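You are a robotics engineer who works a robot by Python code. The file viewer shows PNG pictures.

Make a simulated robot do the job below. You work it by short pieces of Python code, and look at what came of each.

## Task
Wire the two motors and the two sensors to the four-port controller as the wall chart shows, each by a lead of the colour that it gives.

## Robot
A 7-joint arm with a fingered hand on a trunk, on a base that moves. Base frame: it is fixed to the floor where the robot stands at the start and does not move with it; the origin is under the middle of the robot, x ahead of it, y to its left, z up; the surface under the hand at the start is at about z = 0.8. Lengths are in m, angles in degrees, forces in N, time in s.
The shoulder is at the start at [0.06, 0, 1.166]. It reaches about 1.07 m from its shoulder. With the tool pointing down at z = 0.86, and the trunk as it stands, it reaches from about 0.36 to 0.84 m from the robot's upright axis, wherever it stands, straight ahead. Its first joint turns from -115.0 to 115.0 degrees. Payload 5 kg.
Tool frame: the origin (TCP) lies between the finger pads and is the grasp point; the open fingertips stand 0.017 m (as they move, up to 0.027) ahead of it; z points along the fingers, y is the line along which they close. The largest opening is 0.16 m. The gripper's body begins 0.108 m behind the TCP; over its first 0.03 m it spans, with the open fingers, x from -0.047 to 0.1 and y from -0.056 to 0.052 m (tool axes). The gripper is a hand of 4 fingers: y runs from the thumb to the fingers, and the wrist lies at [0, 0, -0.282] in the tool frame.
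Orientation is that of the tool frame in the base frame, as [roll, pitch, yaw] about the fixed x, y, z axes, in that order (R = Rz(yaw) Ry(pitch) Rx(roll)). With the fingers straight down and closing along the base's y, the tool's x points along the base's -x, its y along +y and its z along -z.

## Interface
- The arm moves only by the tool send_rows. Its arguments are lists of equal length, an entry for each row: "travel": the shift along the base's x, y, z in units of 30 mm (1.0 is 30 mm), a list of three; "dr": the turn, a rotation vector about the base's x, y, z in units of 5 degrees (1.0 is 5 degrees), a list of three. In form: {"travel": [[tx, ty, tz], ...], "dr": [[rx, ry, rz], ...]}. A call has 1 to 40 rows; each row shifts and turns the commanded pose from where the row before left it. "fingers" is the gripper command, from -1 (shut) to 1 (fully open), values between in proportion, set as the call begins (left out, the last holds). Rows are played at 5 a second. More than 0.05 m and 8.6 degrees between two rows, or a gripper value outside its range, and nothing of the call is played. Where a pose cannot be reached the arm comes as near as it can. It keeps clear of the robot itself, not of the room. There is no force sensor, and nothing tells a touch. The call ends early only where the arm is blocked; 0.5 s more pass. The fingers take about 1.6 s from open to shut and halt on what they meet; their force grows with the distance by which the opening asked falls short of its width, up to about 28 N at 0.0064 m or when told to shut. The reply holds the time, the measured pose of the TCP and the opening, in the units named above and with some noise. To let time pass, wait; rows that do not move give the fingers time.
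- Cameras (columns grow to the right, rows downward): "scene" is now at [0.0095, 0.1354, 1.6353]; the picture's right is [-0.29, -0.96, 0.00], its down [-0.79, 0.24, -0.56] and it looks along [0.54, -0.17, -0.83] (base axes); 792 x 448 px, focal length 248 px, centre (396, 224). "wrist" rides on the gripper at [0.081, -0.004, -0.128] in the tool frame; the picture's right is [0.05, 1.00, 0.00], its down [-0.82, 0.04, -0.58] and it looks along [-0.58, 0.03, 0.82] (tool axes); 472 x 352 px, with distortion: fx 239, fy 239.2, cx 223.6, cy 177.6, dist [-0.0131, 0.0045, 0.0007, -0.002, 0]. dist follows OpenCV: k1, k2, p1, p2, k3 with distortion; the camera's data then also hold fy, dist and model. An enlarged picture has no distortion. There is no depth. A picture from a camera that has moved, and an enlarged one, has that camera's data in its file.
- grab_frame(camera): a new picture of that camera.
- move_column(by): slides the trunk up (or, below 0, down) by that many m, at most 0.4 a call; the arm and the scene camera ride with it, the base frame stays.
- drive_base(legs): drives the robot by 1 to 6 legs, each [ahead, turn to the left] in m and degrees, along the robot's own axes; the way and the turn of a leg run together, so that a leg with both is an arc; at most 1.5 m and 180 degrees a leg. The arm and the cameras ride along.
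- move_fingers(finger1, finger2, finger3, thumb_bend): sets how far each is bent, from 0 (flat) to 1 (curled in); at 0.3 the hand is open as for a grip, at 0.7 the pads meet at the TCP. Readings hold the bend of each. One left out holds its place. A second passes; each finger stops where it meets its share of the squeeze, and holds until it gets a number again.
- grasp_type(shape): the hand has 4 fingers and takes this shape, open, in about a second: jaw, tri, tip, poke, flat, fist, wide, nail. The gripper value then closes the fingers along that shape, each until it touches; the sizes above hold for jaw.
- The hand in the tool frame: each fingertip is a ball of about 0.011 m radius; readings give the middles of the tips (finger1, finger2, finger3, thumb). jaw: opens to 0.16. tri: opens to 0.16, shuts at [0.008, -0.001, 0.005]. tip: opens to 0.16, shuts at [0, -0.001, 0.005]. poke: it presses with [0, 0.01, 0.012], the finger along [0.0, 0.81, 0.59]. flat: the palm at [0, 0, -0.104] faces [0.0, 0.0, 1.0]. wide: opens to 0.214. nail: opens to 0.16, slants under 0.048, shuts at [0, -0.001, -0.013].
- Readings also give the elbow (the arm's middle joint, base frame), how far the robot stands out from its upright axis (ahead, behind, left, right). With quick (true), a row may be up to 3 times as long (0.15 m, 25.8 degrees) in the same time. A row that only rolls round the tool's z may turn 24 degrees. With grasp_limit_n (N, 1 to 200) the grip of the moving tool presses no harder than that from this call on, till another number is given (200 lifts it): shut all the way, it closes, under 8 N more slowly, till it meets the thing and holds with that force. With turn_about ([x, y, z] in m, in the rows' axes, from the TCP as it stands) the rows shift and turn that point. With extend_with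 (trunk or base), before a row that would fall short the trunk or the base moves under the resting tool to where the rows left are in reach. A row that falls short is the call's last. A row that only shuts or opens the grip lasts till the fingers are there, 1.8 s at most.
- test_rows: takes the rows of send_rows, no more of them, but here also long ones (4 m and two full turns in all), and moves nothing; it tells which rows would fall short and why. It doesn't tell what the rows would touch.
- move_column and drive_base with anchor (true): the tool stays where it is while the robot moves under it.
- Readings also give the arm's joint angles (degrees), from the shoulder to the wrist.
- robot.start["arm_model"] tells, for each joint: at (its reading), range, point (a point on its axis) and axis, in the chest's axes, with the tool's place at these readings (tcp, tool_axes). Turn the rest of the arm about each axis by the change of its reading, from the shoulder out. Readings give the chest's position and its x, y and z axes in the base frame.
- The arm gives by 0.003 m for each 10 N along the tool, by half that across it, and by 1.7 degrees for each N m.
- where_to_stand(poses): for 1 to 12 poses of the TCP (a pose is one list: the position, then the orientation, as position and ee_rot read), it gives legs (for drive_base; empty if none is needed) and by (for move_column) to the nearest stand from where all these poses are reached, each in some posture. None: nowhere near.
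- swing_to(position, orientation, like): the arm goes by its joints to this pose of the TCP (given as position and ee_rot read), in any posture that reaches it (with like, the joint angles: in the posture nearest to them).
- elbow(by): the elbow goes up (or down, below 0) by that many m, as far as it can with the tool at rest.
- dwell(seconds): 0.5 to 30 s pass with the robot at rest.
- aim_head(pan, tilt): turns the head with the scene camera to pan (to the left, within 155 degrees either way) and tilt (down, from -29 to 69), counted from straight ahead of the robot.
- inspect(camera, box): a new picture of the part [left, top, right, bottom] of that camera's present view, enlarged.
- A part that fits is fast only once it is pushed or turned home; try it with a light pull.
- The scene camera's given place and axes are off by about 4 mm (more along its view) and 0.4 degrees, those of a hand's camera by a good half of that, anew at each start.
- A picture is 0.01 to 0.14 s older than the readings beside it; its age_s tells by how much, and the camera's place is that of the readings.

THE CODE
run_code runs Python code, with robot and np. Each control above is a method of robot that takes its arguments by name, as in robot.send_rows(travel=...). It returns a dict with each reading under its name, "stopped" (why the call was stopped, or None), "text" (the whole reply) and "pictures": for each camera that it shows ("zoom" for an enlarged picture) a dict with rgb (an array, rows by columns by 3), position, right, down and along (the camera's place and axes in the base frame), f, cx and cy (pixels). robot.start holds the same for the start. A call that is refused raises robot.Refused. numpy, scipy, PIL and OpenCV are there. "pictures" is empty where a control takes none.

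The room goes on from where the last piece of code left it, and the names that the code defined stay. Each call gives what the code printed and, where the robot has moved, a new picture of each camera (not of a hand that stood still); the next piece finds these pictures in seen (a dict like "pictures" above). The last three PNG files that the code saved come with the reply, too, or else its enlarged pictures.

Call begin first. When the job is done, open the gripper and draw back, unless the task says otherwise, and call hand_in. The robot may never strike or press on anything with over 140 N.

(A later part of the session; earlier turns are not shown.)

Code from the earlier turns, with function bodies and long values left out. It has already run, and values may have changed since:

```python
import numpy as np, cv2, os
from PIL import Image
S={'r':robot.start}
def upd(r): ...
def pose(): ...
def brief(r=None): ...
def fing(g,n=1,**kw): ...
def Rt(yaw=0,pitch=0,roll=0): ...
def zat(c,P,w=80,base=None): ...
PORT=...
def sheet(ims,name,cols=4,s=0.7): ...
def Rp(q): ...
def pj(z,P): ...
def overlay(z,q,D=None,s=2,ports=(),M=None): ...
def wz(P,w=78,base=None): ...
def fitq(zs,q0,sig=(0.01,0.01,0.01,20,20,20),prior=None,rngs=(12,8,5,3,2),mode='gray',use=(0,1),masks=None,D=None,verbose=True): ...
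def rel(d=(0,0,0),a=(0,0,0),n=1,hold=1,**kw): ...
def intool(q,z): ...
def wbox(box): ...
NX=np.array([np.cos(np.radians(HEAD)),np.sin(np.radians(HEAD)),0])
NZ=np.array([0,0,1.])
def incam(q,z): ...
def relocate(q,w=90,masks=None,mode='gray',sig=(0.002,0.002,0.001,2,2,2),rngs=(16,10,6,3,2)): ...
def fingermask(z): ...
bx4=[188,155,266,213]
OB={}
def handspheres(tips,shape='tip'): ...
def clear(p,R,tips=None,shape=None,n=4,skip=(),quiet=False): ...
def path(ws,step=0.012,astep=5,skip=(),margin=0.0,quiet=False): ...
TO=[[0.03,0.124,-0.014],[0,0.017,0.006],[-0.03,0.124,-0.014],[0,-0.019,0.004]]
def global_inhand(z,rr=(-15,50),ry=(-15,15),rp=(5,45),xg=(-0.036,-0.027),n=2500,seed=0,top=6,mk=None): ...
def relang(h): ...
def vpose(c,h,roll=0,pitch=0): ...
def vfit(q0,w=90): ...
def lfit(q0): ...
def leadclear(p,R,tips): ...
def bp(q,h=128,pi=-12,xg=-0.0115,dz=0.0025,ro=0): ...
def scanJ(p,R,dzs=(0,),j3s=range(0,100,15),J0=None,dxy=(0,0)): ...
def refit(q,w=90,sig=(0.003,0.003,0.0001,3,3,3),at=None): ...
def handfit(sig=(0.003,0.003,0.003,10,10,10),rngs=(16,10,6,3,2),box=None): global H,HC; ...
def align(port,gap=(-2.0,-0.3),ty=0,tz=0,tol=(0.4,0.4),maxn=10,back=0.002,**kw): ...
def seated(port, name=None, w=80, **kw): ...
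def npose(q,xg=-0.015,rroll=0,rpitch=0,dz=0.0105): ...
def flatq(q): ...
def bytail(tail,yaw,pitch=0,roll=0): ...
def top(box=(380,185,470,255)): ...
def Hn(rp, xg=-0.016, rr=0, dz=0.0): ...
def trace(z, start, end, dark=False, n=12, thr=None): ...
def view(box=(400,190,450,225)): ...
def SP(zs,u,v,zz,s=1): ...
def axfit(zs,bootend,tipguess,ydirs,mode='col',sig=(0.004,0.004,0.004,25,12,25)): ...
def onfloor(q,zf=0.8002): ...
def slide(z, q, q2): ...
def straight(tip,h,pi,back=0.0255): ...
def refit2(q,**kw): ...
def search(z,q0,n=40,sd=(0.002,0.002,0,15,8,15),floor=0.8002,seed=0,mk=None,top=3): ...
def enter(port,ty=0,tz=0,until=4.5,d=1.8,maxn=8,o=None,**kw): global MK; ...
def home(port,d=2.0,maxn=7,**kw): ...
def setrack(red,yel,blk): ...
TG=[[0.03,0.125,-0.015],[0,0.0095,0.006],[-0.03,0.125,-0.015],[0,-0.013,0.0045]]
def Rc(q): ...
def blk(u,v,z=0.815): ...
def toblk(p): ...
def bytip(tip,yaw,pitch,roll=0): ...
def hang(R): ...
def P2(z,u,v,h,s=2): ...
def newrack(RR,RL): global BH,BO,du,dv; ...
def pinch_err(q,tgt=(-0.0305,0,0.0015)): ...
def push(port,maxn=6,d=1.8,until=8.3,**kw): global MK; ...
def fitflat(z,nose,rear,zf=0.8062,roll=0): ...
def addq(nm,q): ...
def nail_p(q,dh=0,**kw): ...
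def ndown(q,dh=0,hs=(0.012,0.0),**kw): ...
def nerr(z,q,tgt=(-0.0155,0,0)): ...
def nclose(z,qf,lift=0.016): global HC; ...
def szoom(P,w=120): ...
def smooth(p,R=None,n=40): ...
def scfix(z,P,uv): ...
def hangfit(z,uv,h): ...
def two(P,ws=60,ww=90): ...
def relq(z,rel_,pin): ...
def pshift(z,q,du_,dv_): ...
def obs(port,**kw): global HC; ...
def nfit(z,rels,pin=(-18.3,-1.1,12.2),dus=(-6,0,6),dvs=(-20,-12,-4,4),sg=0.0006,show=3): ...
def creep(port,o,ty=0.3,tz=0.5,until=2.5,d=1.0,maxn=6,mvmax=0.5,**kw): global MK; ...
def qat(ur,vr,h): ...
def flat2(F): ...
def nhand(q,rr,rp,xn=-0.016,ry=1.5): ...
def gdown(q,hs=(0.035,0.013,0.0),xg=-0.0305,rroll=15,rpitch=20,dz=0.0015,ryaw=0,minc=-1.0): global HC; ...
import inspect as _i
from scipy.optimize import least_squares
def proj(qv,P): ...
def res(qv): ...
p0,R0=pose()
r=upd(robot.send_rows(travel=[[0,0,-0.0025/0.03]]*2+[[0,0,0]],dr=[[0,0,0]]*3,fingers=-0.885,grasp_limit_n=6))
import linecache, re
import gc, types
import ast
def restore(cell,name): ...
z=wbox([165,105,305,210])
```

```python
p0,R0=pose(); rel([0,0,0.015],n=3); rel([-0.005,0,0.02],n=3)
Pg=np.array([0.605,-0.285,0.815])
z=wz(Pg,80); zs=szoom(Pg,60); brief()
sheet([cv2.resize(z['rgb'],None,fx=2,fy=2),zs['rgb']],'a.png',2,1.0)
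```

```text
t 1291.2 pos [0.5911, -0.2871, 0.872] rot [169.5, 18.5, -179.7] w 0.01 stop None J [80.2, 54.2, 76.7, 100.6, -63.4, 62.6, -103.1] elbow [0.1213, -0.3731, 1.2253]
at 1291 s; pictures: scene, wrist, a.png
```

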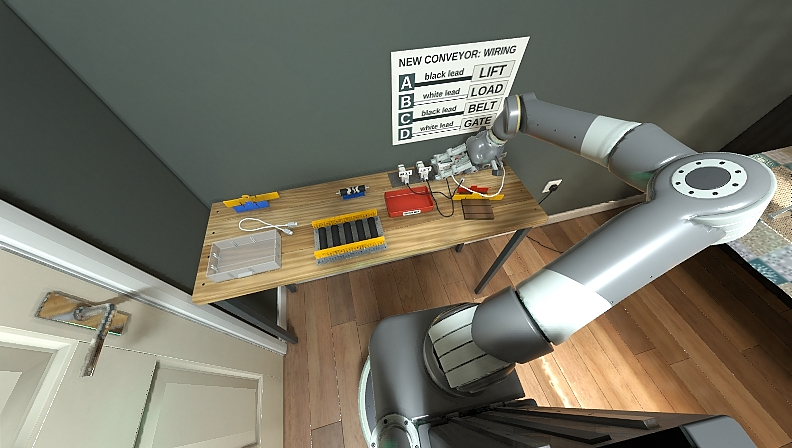

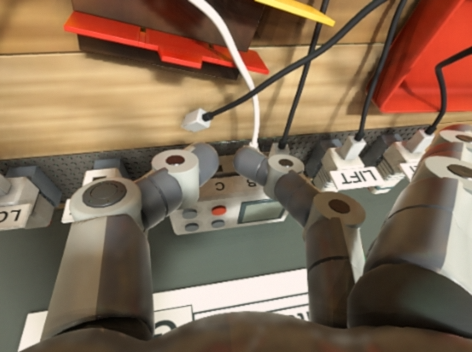

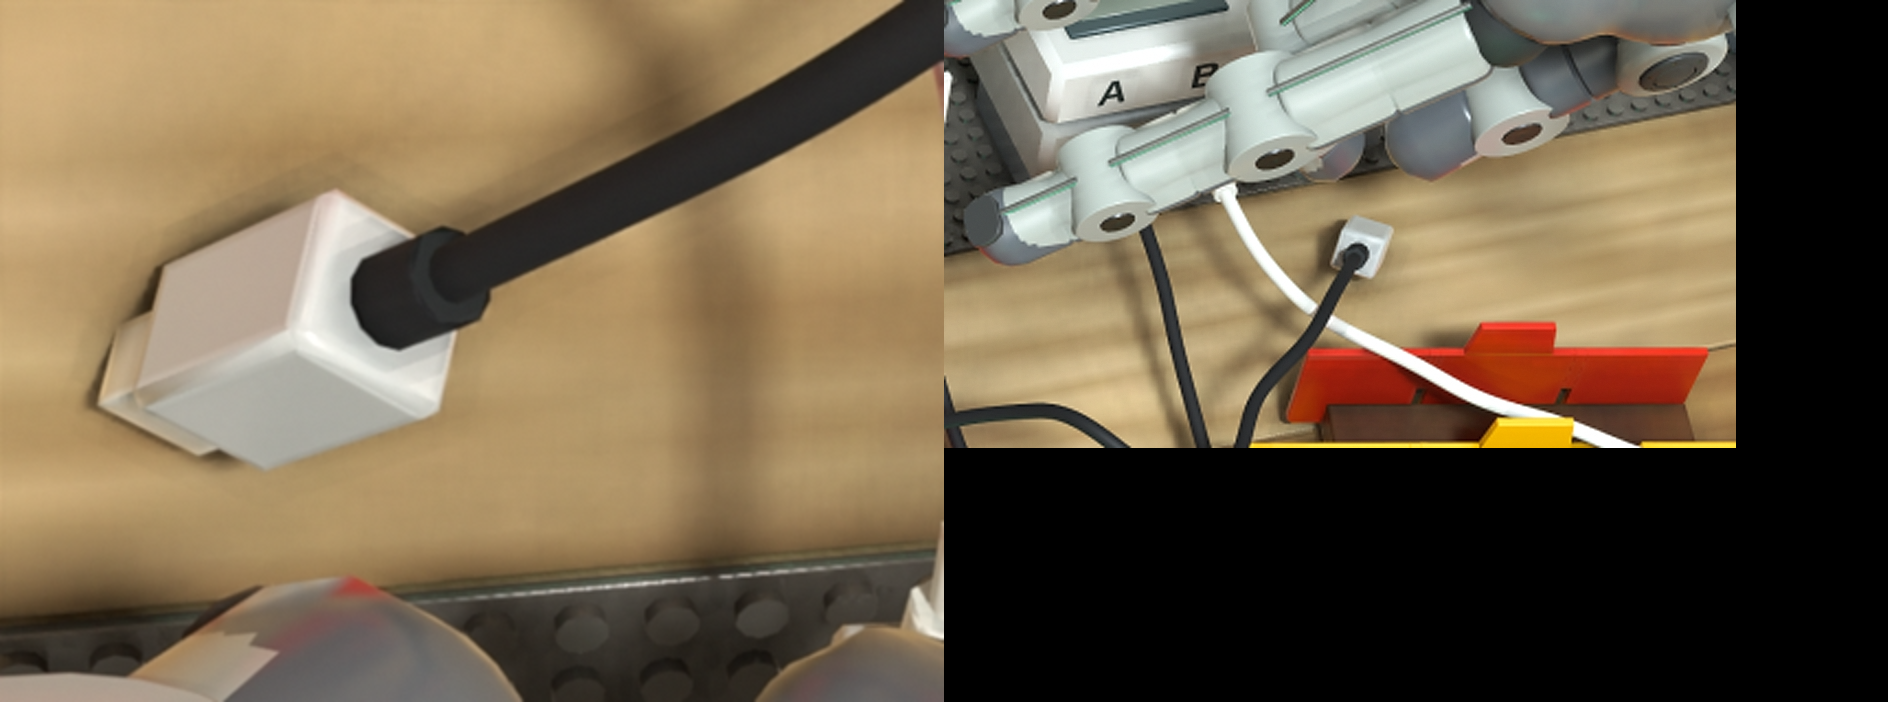

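```python
pts=np.array([[332,190],[292,345],[438,412],[163,268],[145,405],[268,468],[100,403],[205,455],[118,325]])/2
best=[]
for flip in (0,1):
    hy,hz,ny,nz=(0.0061,0.0056,0.0044,0.0031)
    if flip==0: # face B-C is top (+z); A is below B
        M=np.array([[-0.022,-hy,-hz],[-0.022,-hy,hz],[-0.022,hy,hz],[0,-hy,-hz],[0,-hy,hz],[0,hy,hz],[0.009,-ny,nz],[0.009,ny,nz],[0.009,-ny,-nz]])
    else: # face A-B is top
        M=np.array([[-0.022,-hy,hz],[-0.022,hy,hz],[-0.022,hy,-hz],[0,-hy,hz],[0,hy,hz],[0,hy,-hz],[0.009,ny,nz],[0.009,ny,-nz],[0.009,-ny,nz]])
    for ro in (-60,0,60):
        f_=lambda qv:np.r_[(pj(z,M@Rp(qv).T+qv[:3])-pts).ravel(),((np.array([[0.009,a*ny,b*nz] for a in(-1,1) for b in (-1,1)])@Rp(qv).T+qv[:3])[:,2].min()-0.8002)*3000]
        s=least_squares(f_,np.r_[0.6,-0.29,0.81,-45,50,ro],x_scale=[1e-3]*3+[1]*3); best.append((s.cost,flip,s.x))
best.sort(key=lambda t:t[0])
for b in best: print(round(b[0],1),b[1],np.round(b[2],4))
q=fitq(z,best[0][2],(0.002,0.002,0.0005,4,4,4),rngs=(5,3,2,2),mode='col',masks=[fingermask(z)]); print(q, Rp(q).round(2)); print('tail',q[:3]-Rp(q)[:,0]*0.031)
sheet([overlay(z,q,s=2),overlay(zs,q,s=1)],'a.png',2,1.0)
```

```text
41.2 0 [  0.6105  -0.3034   0.8074 -33.0051  32.249   -0.5744]
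41.2 0 [  0.6105  -0.3034   0.8074 -33.0051  32.249   -0.5744]
41.2 0 [  0.6105  -0.3034   0.8074 -33.0051  32.249   -0.5745]
256.4 1 [  0.6091  -0.3037   0.8082 -32.8412  32.412   86.9265]
256.4 1 [  0.6091  -0.3037   0.8082 -32.8412  32.412   86.9265]
256.4 1 [  0.6091  -0.3037   0.8082 -32.8412  32.412   86.9266]
q [ 0.6109 -0.3039  0.8069] [-35.   30.8  -0.5] n 140 med 0.23 sd [0.24 0.03 0.27] [0.2 0.2 0.4]
[  0.6109  -0.3039   0.8069 -34.9865  30.8149  -0.4696] [[ 0.7   0.57  0.42]
 [-0.49  0.82 -0.29]
 [-0.51 -0.01  0.86]]
tail [ 0.5891 -0.2886  0.8228]
at 1291 s; pictures: a.png
```

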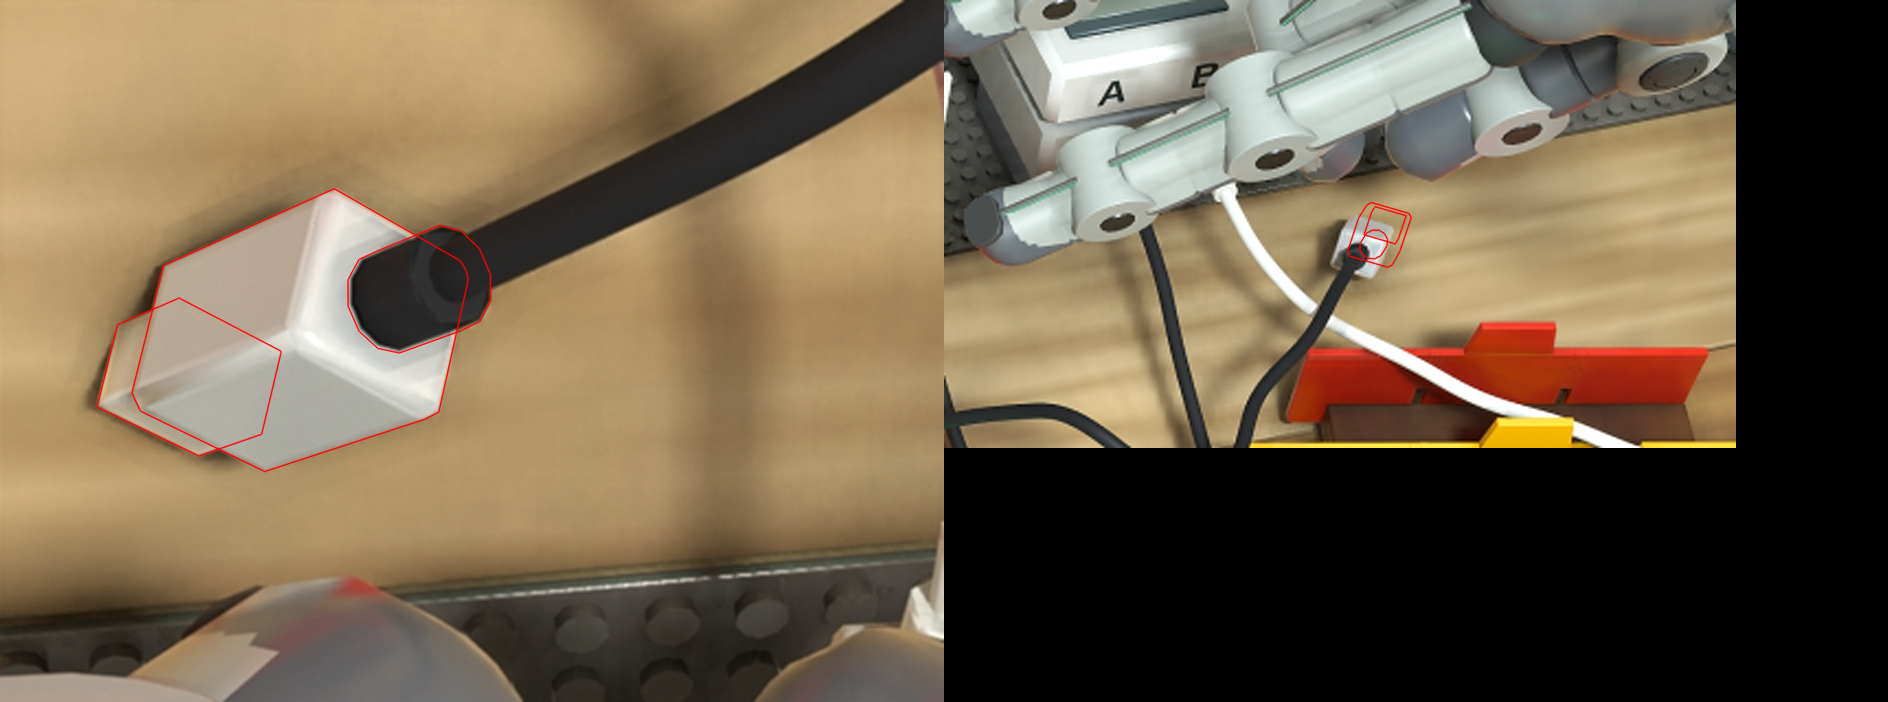

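```python
qK=q.copy(); cK=q[:3]+Rp(q)@np.array([-0.0305,0,-0.0003]); print(cK)
print('TG',np.round(TG,4)); print('TO',np.round(TO,4))
T=np.array([[0.03,0.125,-0.0154],[0,0.0185,0.0062],[-0.03,0.125,-0.0154],[0,-0.0205,0.004]]); loc=np.array([0,-0.001,0.0046])
def clr(p,R,T,skip=()):
    hs=handspheres(T,'tip'); P=np.array([h[1] for h in hs])@R.T+p; r=np.array([h[2] for h in hs]); out=[]
    for nm,(c_,Rb,hh) in OB.items():
        if nm in skip: continue
        d=np.abs((P-c_)@Rb)-hh; ds=np.linalg.norm(np.maximum(d,0),axis=1)+np.minimum(d.max(1),0)-r; i=ds.argmin(); out.append((round(float(ds[i]*1000),1),nm,hs[i][0]))
    out.sort(); return out
for hd in (-35,-25,-15,-5):
    for pi in (-10,0,10):
        for ro in (12,20,28):
            R=Rt(hd,pi,ro); p=cK-R@loc; o_=clr(p,R,T); Hh=(R.T@(q[:3]-p),R.T@Rp(q))
            print(hd,pi,ro,relang(Hh),o_[:3])
```

```text
[ 0.5893 -0.2888  0.8223]
TG [[ 0.03    0.125  -0.015 ]
 [ 0.      0.0095  0.006 ]
 [-0.03    0.125  -0.015 ]
 [ 0.     -0.013   0.0045]]
TO [[ 0.03   0.124 -0.014]
 [ 0.     0.017  0.006]
 [-0.03   0.124 -0.014]
 [ 0.    -0.019  0.004]]
-35 -10 12 [11.7  4.2 20.4] [(-18.9, 'ctrl', 'f3_0'), (-8.5, 'LIFTlab', 'f1_0'), (-8.4, 'plugB', 'f2_0')]
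-35 -10 20 [19.3  7.  19.7] [(-4.2, 'plugB', 'f2_0'), (-3.5, 'bootB', 'f2_0'), (-3.0, 'ctrl', 'f3_0')]
-35 -10 28 [26.9  9.6 18.6] [(-3.3, 'table', 'thumbnail'), (-2.3, 'red', 'thumb1'), (-0.1, 'block', 'thumbdrum1')]
-35 0 12 [10.8  6.1 30.3] [(-13.0, 'ctrl', 'f3_0'), (-11.4, 'LIFTlab', 'f1_0'), (-9.3, 'bootB', 'f2_0')]
-35 0 20 [17.8 10.1 29.3] [(-5.3, 'bootB', 'f2_0'), (-1.8, 'plugB', 'f2_0'), (-1.2, 'table', 'thumbnail')]
-35 0 28 [25.  13.9 27.8] [(-4.8, 'red', 'thumb1'), (-3.6, 'table', 'thumbnail'), (-2.4, 'block', 'thumbdrum1')]
-35 10 12 [ 9.6  7.8 40.2] [(-9.8, 'bootB', 'f2_0'), (-8.2, 'ctrl', 'f3_0'), (-5.6, 'LIFTlab', 'f1_0')]
-35 10 20 [15.9 12.9 39.1] [(-5.8, 'bootB', 'f2_0'), (-1.8, 'red', 'thumbdrum2'), (-0.9, 'table', 'thumbnail')]
-35 10 28 [22.4 17.9 37.3] [(-7.5, 'red', 'thumb1'), (-3.3, 'table', 'thumbnail'), (-1.6, 'block', 'thumbdrum1')]
-25 -10 12 [ 6.8 12.7 19.1] [(-10.2, 'ctrl', 'f3_0'), (-9.9, 'bootB', 'f2_0'), (-5.0, 'plugB', 'f2_drum1')]
-25 -10 20 [14.6 15.2 17.2] [(-6.0, 'bootB', 'f2_0'), (-3.0, 'ctrl', 'f3_0'), (-2.3, 'plugB', 'f2_drum1')]
-25 -10 28 [22.6 17.4 14.9] [(-3.3, 'table', 'thumbnail'), (-1.4, 'bootB', 'f2_0'), (0.6, 'plugB', 'f2_drum1')]
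-25 0 12 [ 5.9 14.6 29.1] [(-8.1, 'bootB', 'f2_0'), (-4.0, 'ctrl', 'f3_0'), (-3.7, 'plugB', 'f2_drum1')]
-25 0 20 [13.3 18.4 27. ] [(-4.9, 'bootB', 'f2_0'), (-1.2, 'table', 'thumbnail'), (0.1, 'plugB', 'f2_drum1')]
-25 0 28 [20.9 21.8 24.3] [(-3.6, 'table', 'thumbnail'), (-0.7, 'bootB', 'f2_0'), (2.7, 'plugB', 'f2_drum1')]
-25 10 12 [ 4.7 16.3 39.2] [(-5.6, 'bootB', 'f2_0'), (-1.4, 'plugB', 'f2_drum1'), (1.8, 'table', 'thumbnail')]
-25 10 20 [11.3 21.3 37. ] [(-2.6, 'bootB', 'f2_0'), (-0.9, 'table', 'thumbnail'), (2.9, 'plugB', 'f2_drum1')]
-25 10 28 [18.4 25.9 34.2] [(-3.3, 'table', 'thumbnail'), (0.8, 'bootB', 'f2_0'), (2.9, 'block', 'thumbdrum1')]
-15 -10 12 [ 1.8 21.3 18.5] [(-6.2, 'bootB', 'f2_0'), (-1.5, 'ctrl', 'f3_0'), (0.5, 'plugB', 'f2_drum1')]
-15 -10 20 [10.1 23.6 15.3] [(-4.2, 'bootB', 'f2_0'), (-0.9, 'table', 'thumbnail'), (0.2, 'plugB', 'f2_drum1')]
-15 -10 28 [18.7 25.5 11.8] [(-3.3, 'table', 'thumbnail'), (-1.0, 'bootB', 'f2_0'), (2.6, 'plugB', 'f2_drum1')]
-15 0 12 [ 0.9 23.2 28.6] [(-3.1, 'bootB', 'f2_0'), (1.0, 'LIFTlab', 'f3_0'), (1.6, 'table', 'thumbnail')]
-15 0 20 [ 8.8 26.8 25.3] [(-1.2, 'table', 'thumbnail'), (-1.1, 'bootB', 'f2_0'), (4.4, 'plugB', 'f2_drum1')]
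-15 0 28 [17.1 30.  21.3] [(-3.6, 'table', 'thumbnail'), (1.5, 'bootB', 'f2_0'), (6.6, 'plugB', 'f2_drum1')]
-15 10 12 [-0.3 24.9 38.9] [(-7.3, 'LIFTlab', 'f3_0'), (-1.3, 'bootB', 'f2_drum1'), (1.8, 'table', 'thumbnail')]
-15 10 20 [ 6.8 29.8 35.6] [(-0.9, 'table', 'thumbnail'), (0.8, 'bootB', 'f2_drum1'), (6.1, 'LIFTlab', 'f3_0')]
-15 10 28 [14.7 34.2 31.4] [(-3.3, 'table', 'thumbnail'), (4.1, 'bootB', 'f2_0'), (10.2, 'block', 'thumbdrum2')]
-5 -10 12 [-3.4 29.9 18.7] [(-11.5, 'LIFTlab', 'f3_0'), (-0.8, 'LIFT', 'f3_0'), (-0.8, 'bootB', 'f2_0')]
-5 -10 20 [ 5.6 32.1 14.1] [(-4.8, 'LIFTlab', 'f3_0'), (-0.9, 'bootB', 'f2_drum1'), (-0.9, 'table', 'thumbnail')]
-5 -10 28 [14.9 33.7  9. ] [(-3.3, 'table', 'thumbnail'), (1.6, 'bootB', 'f2_0'), (7.7, 'plugB', 'f2_drum1')]
-5 0 12 [-4.4 31.8 29. ] [(-8.1, 'LIFTlab', 'f3_0'), (1.6, 'table', 'thumbnail'), (2.5, 'bootB', 'f2_0')]
-5 0 20 [ 4.2 35.3 24.2] [(-1.2, 'table', 'thumbnail'), (1.0, 'LIFTlab', 'f3_0'), (2.0, 'bootB', 'f2_drum1')]
-5 0 28 [13.5 38.3 18.6] [(-3.6, 'table', 'thumbnail'), (4.9, 'bootB', 'f2_0'), (11.7, 'plugB', 'f2_drum1')]
-5 10 12 [-5.8 33.5 39.5] [(0.2, 'LIFTlab', 'f3_0'), (1.8, 'table', 'thumbnail'), (4.6, 'bootB', 'f2_drum1')]
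-5 10 20 [ 2.1 38.3 34.9] [(-0.9, 'table', 'thumbnail'), (5.4, 'bootB', 'f2_drum1'), (10.7, 'LIFTlab', 'f3_0')]
-5 10 28 [11.  42.6 29.1] [(-3.3, 'table', 'thumbnail'), (8.0, 'bootB', 'f2_0'), (15.9, 'plugB', 'f2_drum1')]
at 1291 s; pictures: none, as the robot has not moved
```

```python
OB['K']=(q[:3]+Rp(q)@np.array([-0.011,0,0]),Rp(q),np.array([0.0105,0.006,0.0055]))
T=np.array([[0.03,0.125,-0.0154],[0,0.0172,0.0062],[-0.03,0.125,-0.0154],[0,-0.0187,0.004]])
for hd,pi,ro in [(-18,0,16),(-18,5,16),(-20,3,17),(-15,3,17),(-22,5,18)]:
  for xg in (-0.0315,):
    cK=q[:3]+Rp(q)@np.array([xg,0,-0.0003]); R=Rt(hd,pi,ro); p=cK-R@loc; Hh=(R.T@(q[:3]-p),R.T@Rp(q)); print(hd,pi,ro,relang(Hh))
    up=np.array([-0.35,0.1,1.0])
    for h in (0.03,0.02,0.012,0.006,0): print('  ',h,clr(p+up*h,R,T)[:4])
```

```text
-18 0 16 [ 6.2 22.5 27.3]
   0.03 [(12.0, 'redtab', 'thumbdrum1'), (17.3, 'red', 'thumb0'), (18.4, 'bootB', 'f2_0'), (21.0, 'block', 'thumbnail')]
   0.02 [(11.0, 'bootB', 'f2_0'), (11.9, 'K', 'thumb0'), (14.1, 'redtab', 'thumbdrum1'), (15.2, 'LIFTlab', 'f3_0')]
   0.012 [(5.3, 'K', 'thumb0'), (5.5, 'bootB', 'f2_0'), (10.1, 'LIFTlab', 'f3_0'), (10.9, 'plugB', 'f2_drum1')]
   0.006 [(1.4, 'K', 'thumb0'), (1.5, 'bootB', 'f2_0'), (6.5, 'plugB', 'f2_drum1'), (7.1, 'table', 'thumbnail')]
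   0 [(-3.3, 'bootB', 'f2_drum1'), (-1.5, 'K', 'thumb0'), (1.1, 'table', 'thumbnail'), (2.0, 'plugB', 'f2_drum1')]
-18 5 16 [ 5.5 23.7 32.4]
   0.03 [(11.7, 'redtab', 'thumbdrum1'), (17.6, 'red', 'thumb0'), (18.5, 'bootB', 'f2_0'), (20.9, 'K', 'thumbnail')]
   0.02 [(11.4, 'bootB', 'f2_0'), (11.7, 'K', 'thumb0'), (13.4, 'redtab', 'thumbdrum1'), (15.4, 'red', 'thumbdrum1')]
   0.012 [(5.0, 'K', 'thumb0'), (6.2, 'bootB', 'f2_0'), (9.5, 'LIFTlab', 'f3_0'), (12.4, 'plugB', 'f2_drum1')]
   0.006 [(1.2, 'K', 'thumb0'), (2.5, 'bootB', 'f2_0'), (5.8, 'LIFTlab', 'f3_0'), (7.2, 'table', 'thumbnail')]
   0 [(-2.4, 'bootB', 'f2_drum1'), (-1.7, 'K', 'thumb0'), (1.2, 'table', 'thumbnail'), (3.7, 'plugB', 'f2_drum1')]
-20 3 17 [ 7.7 22.  30.2]
   0.03 [(10.3, 'redtab', 'thumbdrum1'), (16.8, 'red', 'thumb0'), (18.3, 'bootB', 'f2_0'), (21.0, 'block', 'thumbnail')]
   0.02 [(11.0, 'bootB', 'f2_0'), (11.9, 'K', 'thumb0'), (12.0, 'redtab', 'thumbdrum1'), (14.0, 'red', 'thumbdrum1')]
   0.012 [(5.4, 'K', 'thumb0'), (5.5, 'bootB', 'f2_0'), (11.5, 'plugB', 'f2_drum1'), (12.5, 'block', 'thumb0')]
   0.006 [(1.5, 'K', 'thumb0'), (1.6, 'bootB', 'f2_0'), (6.6, 'plugB', 'f2_drum1'), (6.8, 'table', 'thumbnail')]
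   0 [(-2.1, 'bootB', 'f2_drum1'), (-1.4, 'K', 'thumb0'), (0.8, 'table', 'thumbnail'), (2.3, 'plugB', 'f2_drum1')]
-15 3 17 [ 5.3 26.3 29.7]
   0.03 [(13.6, 'redtab', 'thumbdrum1'), (18.2, 'red', 'thumb0'), (19.3, 'bootB', 'f2_0'), (20.3, 'K', 'thumbnail')]
   0.02 [(10.9, 'K', 'thumb0'), (12.3, 'bootB', 'f2_0'), (16.0, 'redtab', 'thumbdrum1'), (16.3, 'LIFTlab', 'f3_0')]
   0.012 [(4.3, 'K', 'thumb0'), (7.1, 'bootB', 'f2_0'), (9.0, 'LIFTlab', 'f3_0'), (12.8, 'table', 'thumbnail')]
   0.006 [(0.5, 'K', 'thumb0'), (3.5, 'bootB', 'f2_0'), (4.3, 'LIFTlab', 'f3_0'), (6.8, 'table', 'thumbnail')]
   0 [(-2.2, 'K', 'thumb0'), (-2.1, 'bootB', 'f2_drum1'), (0.8, 'table', 'thumbnail'), (1.1, 'LIFTlab', 'f3_0')]
-22 5 18 [ 9.2 21.3 32.1]
   0.03 [(8.8, 'redtab', 'thumbdrum1'), (15.5, 'red', 'thumbdrum1'), (18.2, 'bootB', 'f2_0'), (20.9, 'block', 'thumbnail')]
   0.02 [(10.3, 'redtab', 'thumbdrum1'), (11.0, 'bootB', 'f2_0'), (12.0, 'K', 'thumb0'), (12.5, 'red', 'thumbdrum1')]
   0.012 [(5.5, 'bootB', 'f2_0'), (5.6, 'K', 'thumb0'), (11.2, 'redtab', 'thumb1'), (12.0, 'plugB', 'f2_drum1')]
   0.006 [(1.6, 'bootB', 'f2_0'), (1.7, 'K', 'thumb0'), (6.6, 'table', 'thumbnail'), (6.7, 'plugB', 'f2_drum1')]
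   0 [(-2.1, 'bootB', 'f2_0'), (-1.3, 'K', 'thumb0'), (0.6, 'table', 'thumbnail'), (2.7, 'plugB', 'f2_drum1')]
at 1291 s; pictures: none, as the robot has not moved
```

```python
fing(-0.825,1,grasp_limit_n=6)
RG=Rt(-20,3,17); up=np.array([-0.35,0.1,1.0])
def tgt(q,h,xg=-0.0315,dz=-0.0003): return q[:3]+Rp(q)@np.array([xg,0,dz])-RG@loc+up*h
path([(tgt(q,0.042),RG)],step=0.01,astep=3); rel(); ims=[]
for h in (0.025,0.012):
    z,q=relocate(q,masks=fingermask,sig=(0.003,0.003,0.0003,3,2,2),mode='col'); ims.append(overlay(z,q,s=1))
    pg=tgt(q,h); clear(pg,RG); rel(pg-pose()[0],n=3)
z,q=relocate(q,masks=fingermask,sig=(0.003,0.003,0.0003,3,2,2),mode='col'); ims.append(overlay(z,q,s=1)); brief(); print(S['r']['fingertips'])
sheet(ims,'a.png',3,1.2)
```

```text
g -0.825 w 0.0141 bend [0.01, 0.67, 0.01, 0.66] tips [[0.0299, 0.1246, -0.0154], [0.0004, 0.0165, 0.0053], [-0.0305, 0.1252, -0.0154], [0.0003, -0.0204, 0.0034]]
t 1293.9 pos [0.5747, -0.2833, 0.8701] rot [162.9, 3.1, 160.1] w 0.0142 stop None J [74.9, 53.6, 71.5, 93.0, -58.2, 75.3, -91.8] elbow [0.1445, -0.358, 1.227]
numpy/_core/fromnumeric.py:3860: RuntimeWarning: Mean of empty slice.
  return _methods._mean(a, axis=axis, dtype=dtype,
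numpy/_core/_methods.py:144: RuntimeWarning: invalid value encountered in scalar divide
  ret = ret.dtype.type(ret / rcount)
q [ 0.6109 -0.3039  0.8069] [-35.   30.8  -0.5] n 0 med nan sd [3.  3.  0.3] [3. 2. 2.]
[(10.9, 'redtab', 'thumbdrum1'), (14.4, 'red', 'thumbdrum1'), (15.6, 'bootB', 'f2_0'), (17.4, 'K', 'thumb0')]
q [ 0.6109 -0.3042  0.8069] [-35.   30.9  -0.8] n 36 med 0.02 sd [0.38 0.52 0.3 ] [1.8 1.5 1.3]
[(6.7, 'K', 'thumb0'), (6.8, 'bootB', 'f2_0'), (12.2, 'block', 'thumb0'), (12.6, 'plugB', 'f2_drum1')]
q [ 0.6105 -0.3038  0.8069] [-35.6  30.5  -0.7] n 48 med 0.01 sd [0.28 0.12 0.3 ] [0.4 0.3 1.1]
t 1296.3 pos [0.5847, -0.2875, 0.8398] rot [162.9, 3.0, 160.1] w 0.0142 stop None J [72.7, 56.2, 68.8, 91.9, -59.2, 72.9, -91.3] elbow [0.162, -0.3659, 1.2137]
[[0.0299, 0.1246, -0.0154], [0.0004, 0.0165, 0.0053], [-0.0305, 0.1252, -0.0154], [0.0003, -0.0204, 0.0034]]
at 1296 s; pictures: scene, wrist, a.png
```

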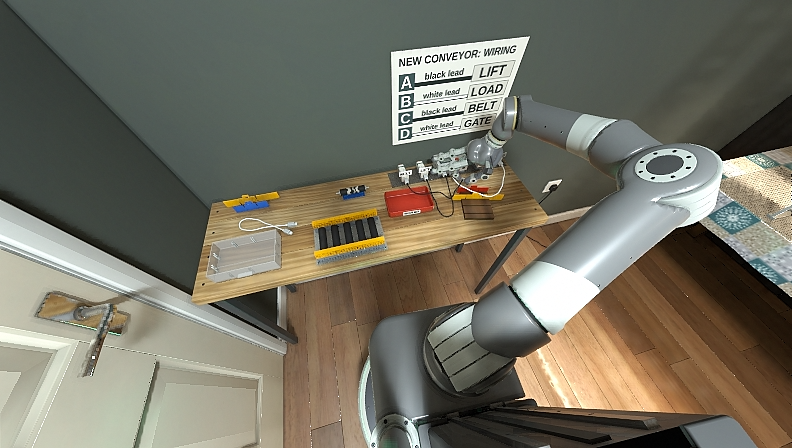

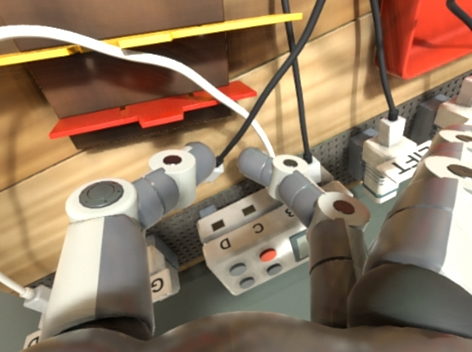

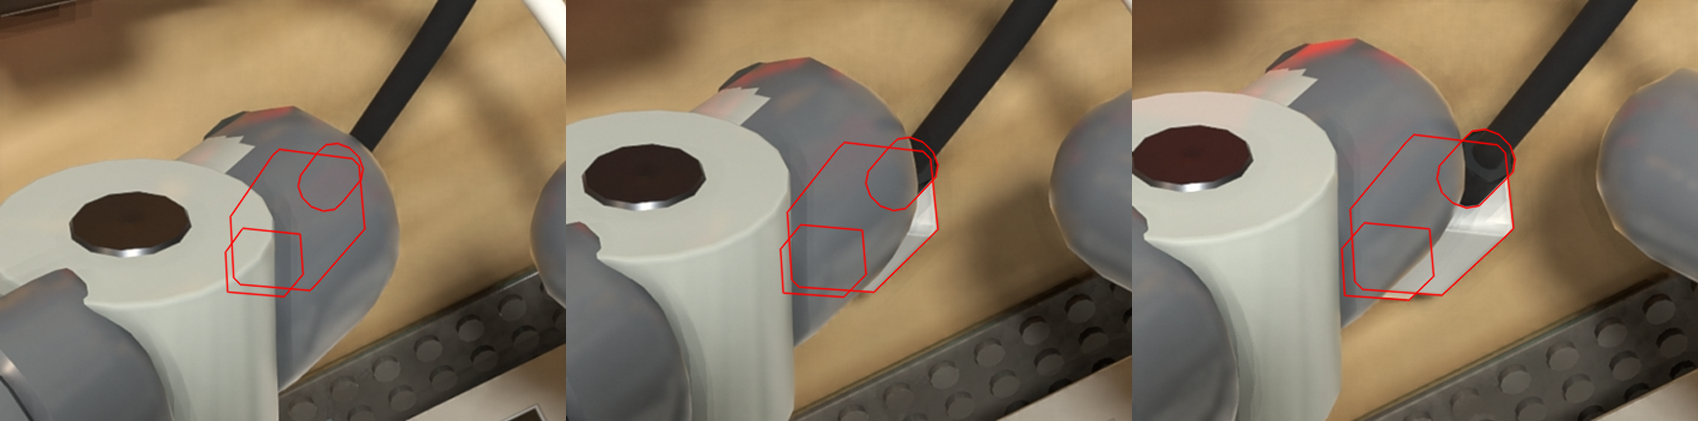

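```python
ims=[]
def pin(q):
    p0,R0=pose(); T_=np.array(S['r']['fingertips']); c_=p0+R0@(T_[1]*0.5+T_[3]*0.5); e=Rp(q).T@(c_-q[:3]); print('pinch in plug',np.round(e*1000,1),'rel',relang((None,R0.T@Rp(q)))); return e
for h in (0.005,0.0):
    pg=tgt(q,h); clear(pg,RG,skip=('K',)); rel(pg-pose()[0],n=3)
    z,q=relocate(q,masks=fingermask,sig=(0.003,0.003,0.0003,5,3,3),mode='col'); ims.append(overlay(z,q,s=1)); pin(q)
brief(); print(S['r']['fingertips'])
sheet(ims,'a.png',2,1.8)
```

```text
[(2.3, 'bootB', 'f2_0'), (5.8, 'table', 'thumbnail'), (7.2, 'plugB', 'f2_drum1'), (9.9, 'block', 'thumb0')]
q [ 0.6103 -0.3066  0.8069] [-37.3  29.4   0.1] n 63 med 0.03 sd [0.29 0.08 0.3 ] [0.4 0.2 0.8]
pinch in plug [-37.4  -1.7   2.1] rel [ 6.9 23.9 28.3]
[(-1.3, 'bootB', 'f2_drum1'), (0.2, 'table', 'thumbnail'), (3.3, 'plugB', 'f2_drum1'), (5.9, 'ctrl', 'f3_0')]
q [ 0.6117 -0.3053  0.8069] [-36.1  28.5   0.1] n 66 med 0.01 sd [0.28 0.07 0.3 ] [0.3 0.2 0.8]
pinch in plug [-33.5  -1.1   1.9] rel [ 7.7 23.  27.6]
t 1298.5 pos [0.5882, -0.2889, 0.8293] rot [162.8, 3.2, 160.2] w 0.0141 stop None J [72.0, 57.7, 68.4, 91.3, -60.4, 72.4, -90.7] elbow [0.1657, -0.3715, 1.2055]
[[0.0299, 0.1246, -0.0154], [0.0004, 0.0165, 0.0053], [-0.0305, 0.1252, -0.0154], [0.0003, -0.0204, 0.0034]]
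at 1299 s; pictures: scene, wrist, a.png
```

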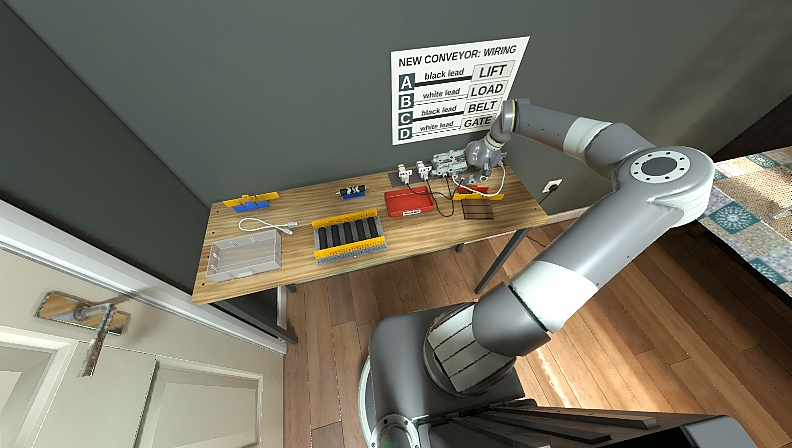

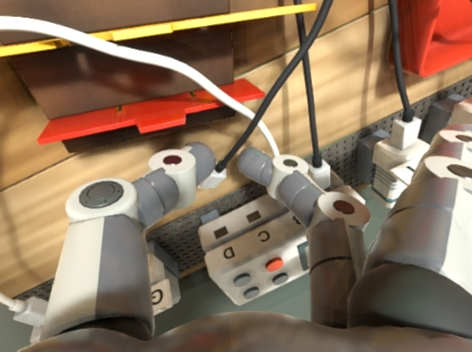

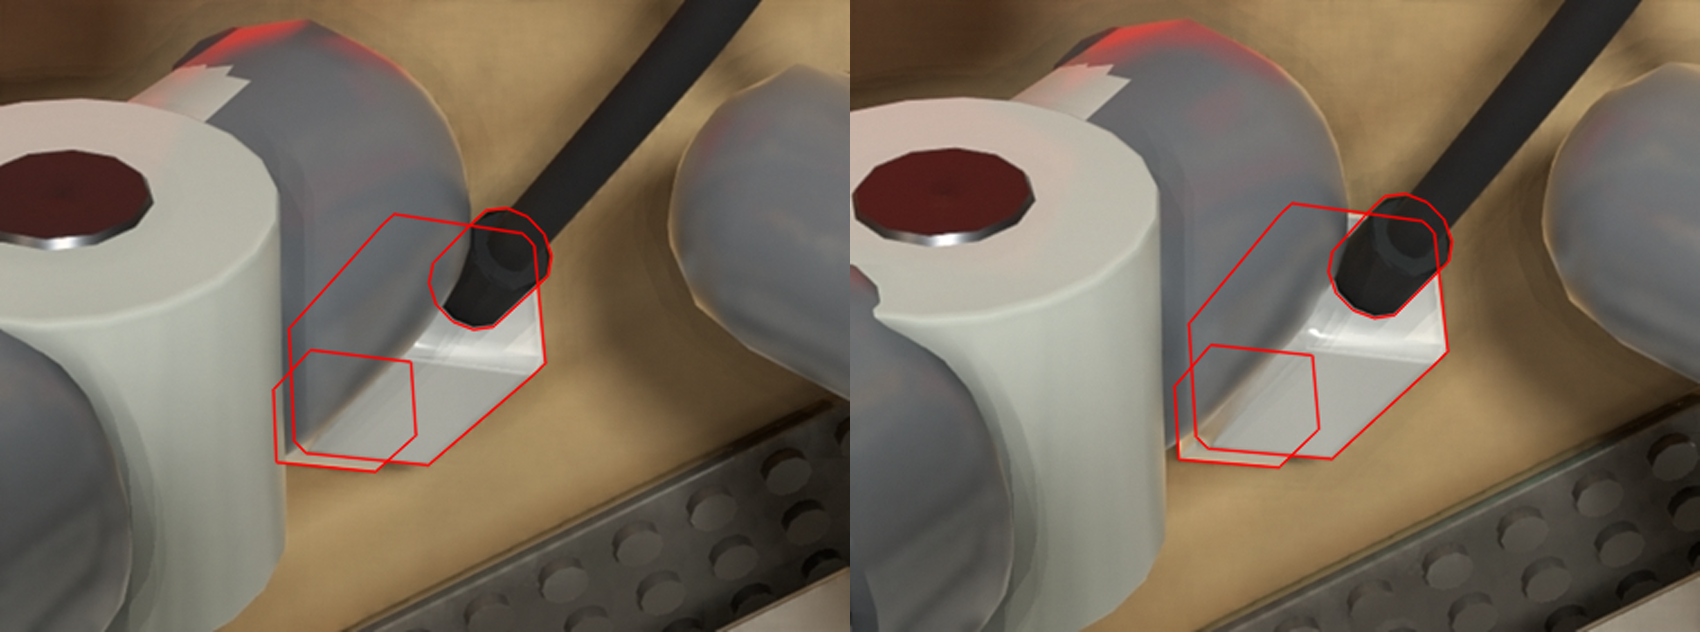

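```python
e=pin(q); d=Rp(q)@(np.array([-0.031,-0.0005,-0.0003])-e); print(d); clear(pose()[0]+d,pose()[1],skip=('K',))
rel(d*0.9,n=2)
z,q=relocate(q,masks=fingermask,sig=(0.003,0.003,0.0003,5,3,3),mode='col'); pin(q); brief(); print(S['r']['fingertips'])
sheet([overlay(z,q,s=2),wbox([200,110,330,205])['rgb'].repeat(2,0).repeat(2,1)],'a.png',2,1.0)
```

```text
pinch in plug [-33.5  -1.1   1.9] rel [ 7.7 23.  27.6]
[ 0.0013 -0.0002 -0.0031]
[(-2.3, 'bootB', 'f2_0'), (-0.4, 'table', 'thumbnail'), (1.9, 'plugB', 'f2_drum1'), (6.5, 'ctrl', 'f3_0')]
q [ 0.6128 -0.3052  0.8069] [-38.2  27.2  -0.2] n 84 med 0.22 sd [0.27 0.05 0.28] [0.3 0.2 0.6]
pinch in plug [-29.1  -2.3  -0.8] rel [ 7.6 24.7 26. ]
t 1299.6 pos [0.591, -0.2902, 0.8242] rot [162.8, 3.2, 160.2] w 0.0152 stop None J [71.6, 58.1, 68.1, 91.0, -60.5, 72.2, -90.8] elbow [0.1678, -0.3726, 1.199]
[[0.0299, 0.1246, -0.0154], [0.0004, 0.0165, 0.0053], [-0.0305, 0.1252, -0.0154], [0.0003, -0.0204, 0.0034]]
at 1300 s; pictures: scene, wrist, a.png
```

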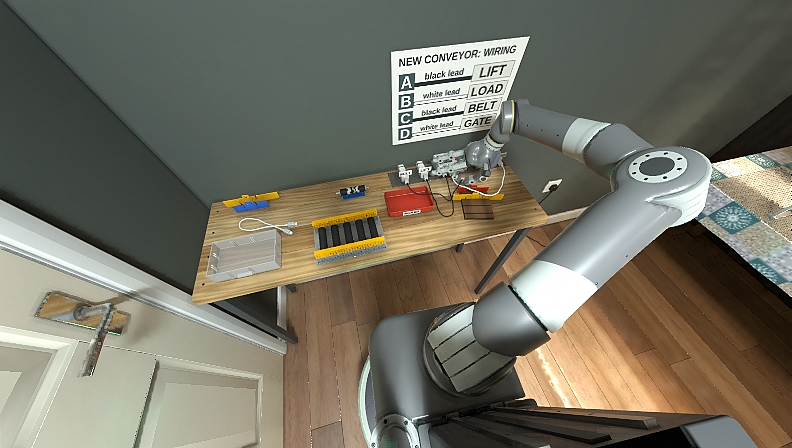

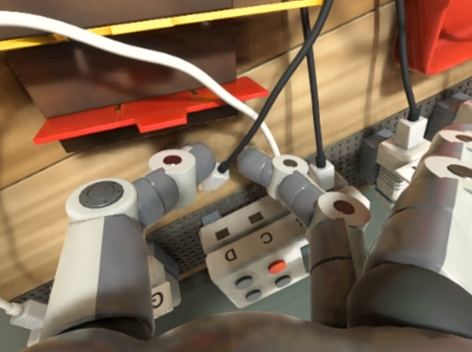

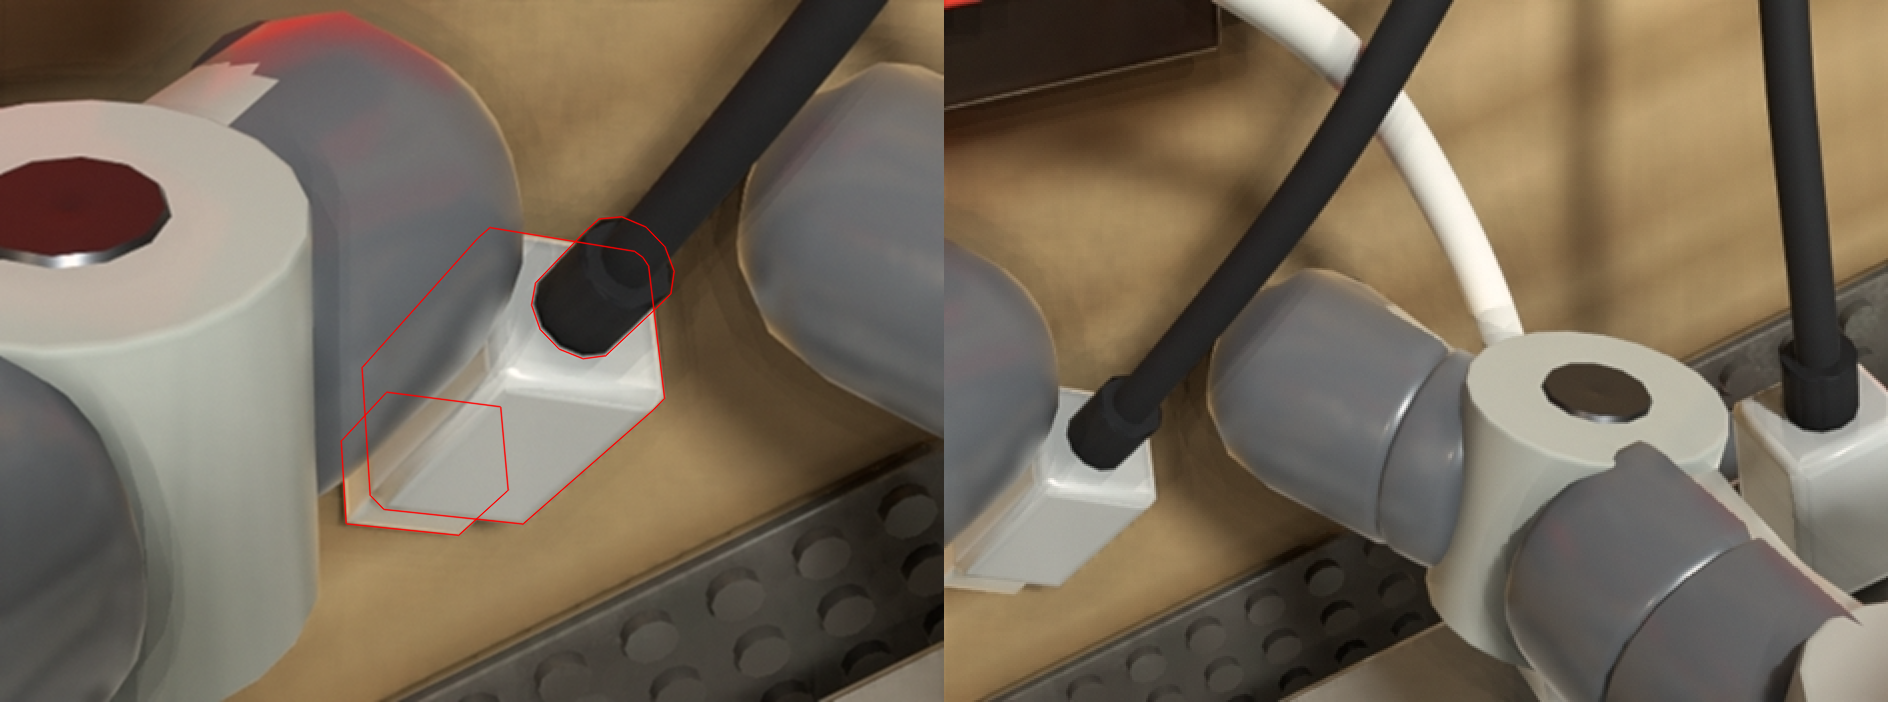

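```python
fing(-0.9,2,grasp_limit_n=5)
z=wbox(bx4); q=global_inhand(z,rr=(-5,35),ry=(-5,28),rp=(10,45),xg=(-0.036,-0.027),n=2500); HC=incam(q,z); H=intool(q,z); print(np.round(q,4)); brief()
print('low z',(np.array([[0.009,a*0.0046,b*0.0034] for a in(-1,1) for b in (-1,1)])@Rp(q).T+q[:3])[:,2].min())
Image.fromarray(overlay(z,q,s=2)).save('a.png')
```

```text
g -0.9 w 0.0062 bend [0.02, 0.68, 0.01, 0.68] tips [[0.0291, 0.1232, -0.0134], [-0.0001, 0.0137, 0.0066], [-0.0305, 0.1252, -0.0154], [-0.0007, -0.0154, 0.0036]]
0.98 rel roll,yaw,pitch [ 4.7 13.8 25.1] pinch in plug [-29.8  -0.9  -0.3] dep 186.8
0.98 rel roll,yaw,pitch [ 4.7 13.8 25. ] pinch in plug [-30.   -1.   -0.2] dep 187.0
0.98 rel roll,yaw,pitch [ 4.7 13.8 25. ] pinch in plug [-30.1  -1.   -0.1] dep 187.1
[  0.617   -0.3005   0.8069 -26.5512  24.4569   7.9911]
t 1300.9 pos [0.591, -0.2903, 0.8238] rot [162.9, 3.2, 160.2] w 0.0062 stop None J [71.6, 58.0, 68.0, 91.0, -60.5, 72.2, -90.7] elbow [0.1684, -0.3726, 1.2024]
low z 0.7995269532111873
at 1301 s; pictures: scene, wrist, a.png
```

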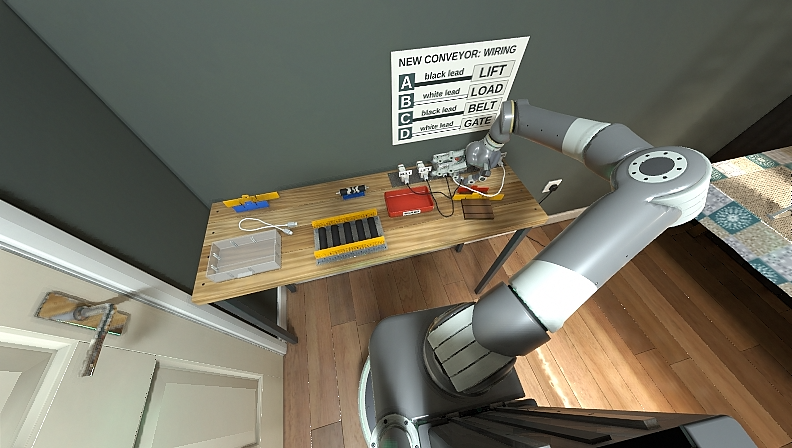

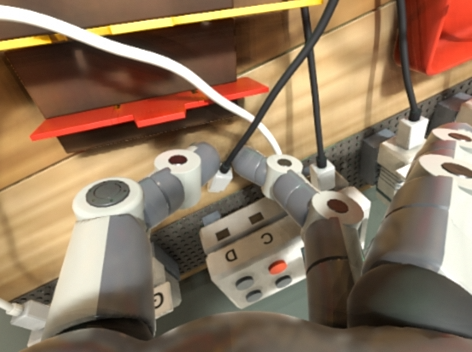

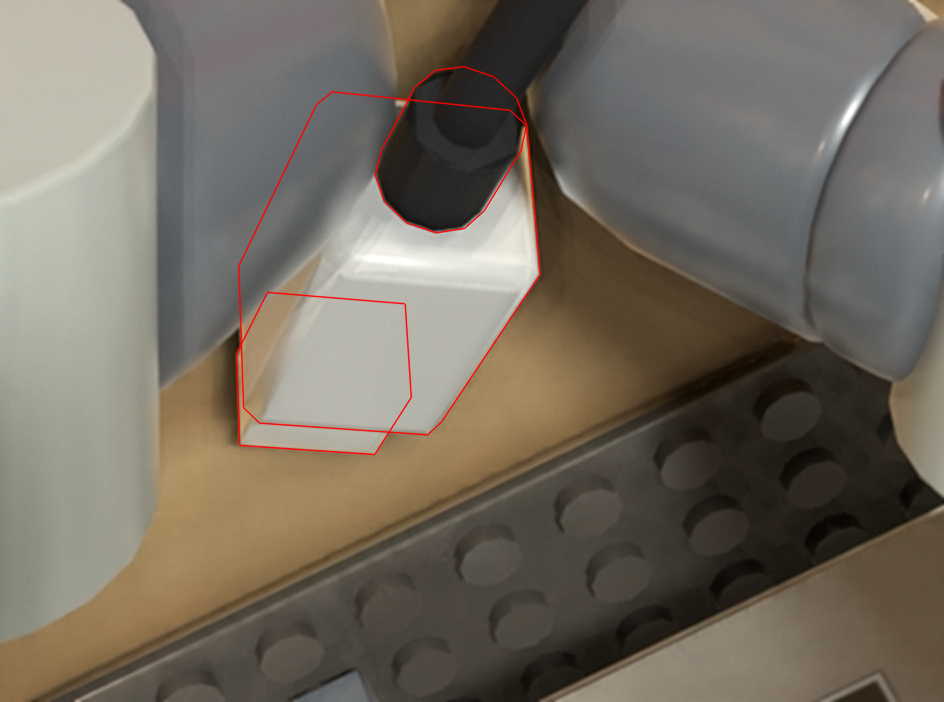

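```python
fing(-0.86,2,grasp_limit_n=5)
z=wbox(bx4); q=global_inhand(z,rr=(-5,35),ry=(-5,28),rp=(10,45),xg=(-0.036,-0.026),n=2000); HC=incam(q,z); H=intool(q,z); print(np.round(q,4)); brief()
def lowz(q): return (np.array([[0.009,a*0.0046,b*0.0034] for a in(-1,1) for b in (-1,1)]+[[0,a*0.0063,b*0.0058] for a in(-1,1) for b in (-1,1)])@Rp(q).T+q[:3])[:,2].min()
print('low z',lowz(q))
Image.fromarray(overlay(z,q,s=2)).save('a.png')
```

```text
g -0.86 w 0.0115 bend [0.02, 0.67, 0.02, 0.67] tips [[0.0295, 0.1224, -0.0133], [0.0002, 0.0167, 0.0059], [-0.0297, 0.1229, -0.0127], [0.0, -0.0172, 0.0038]]
0.97 rel roll,yaw,pitch [ 8.1 22.3 27.9] pinch in plug [-28.6  -2.1   0. ] dep 185.5
0.97 rel roll,yaw,pitch [ 8.  22.3 27.8] pinch in plug [-28.7  -2.1   0.1] dep 185.6
0.97 rel roll,yaw,pitch [ 8.1 22.3 27.8] pinch in plug [-28.6  -2.1   0.1] dep 185.6
[  0.6134  -0.3012   0.8057 -35.3668  28.5865  -0.2143]
t 1302.0 pos [0.5909, -0.2904, 0.8239] rot [162.9, 3.2, 160.2] w 0.0115 stop None J [71.6, 58.0, 68.1, 91.0, -60.5, 72.2, -90.7] elbow [0.1678, -0.3706, 1.203]
low z 0.7984193063128315
at 1302 s; pictures: scene, wrist, a.png
```

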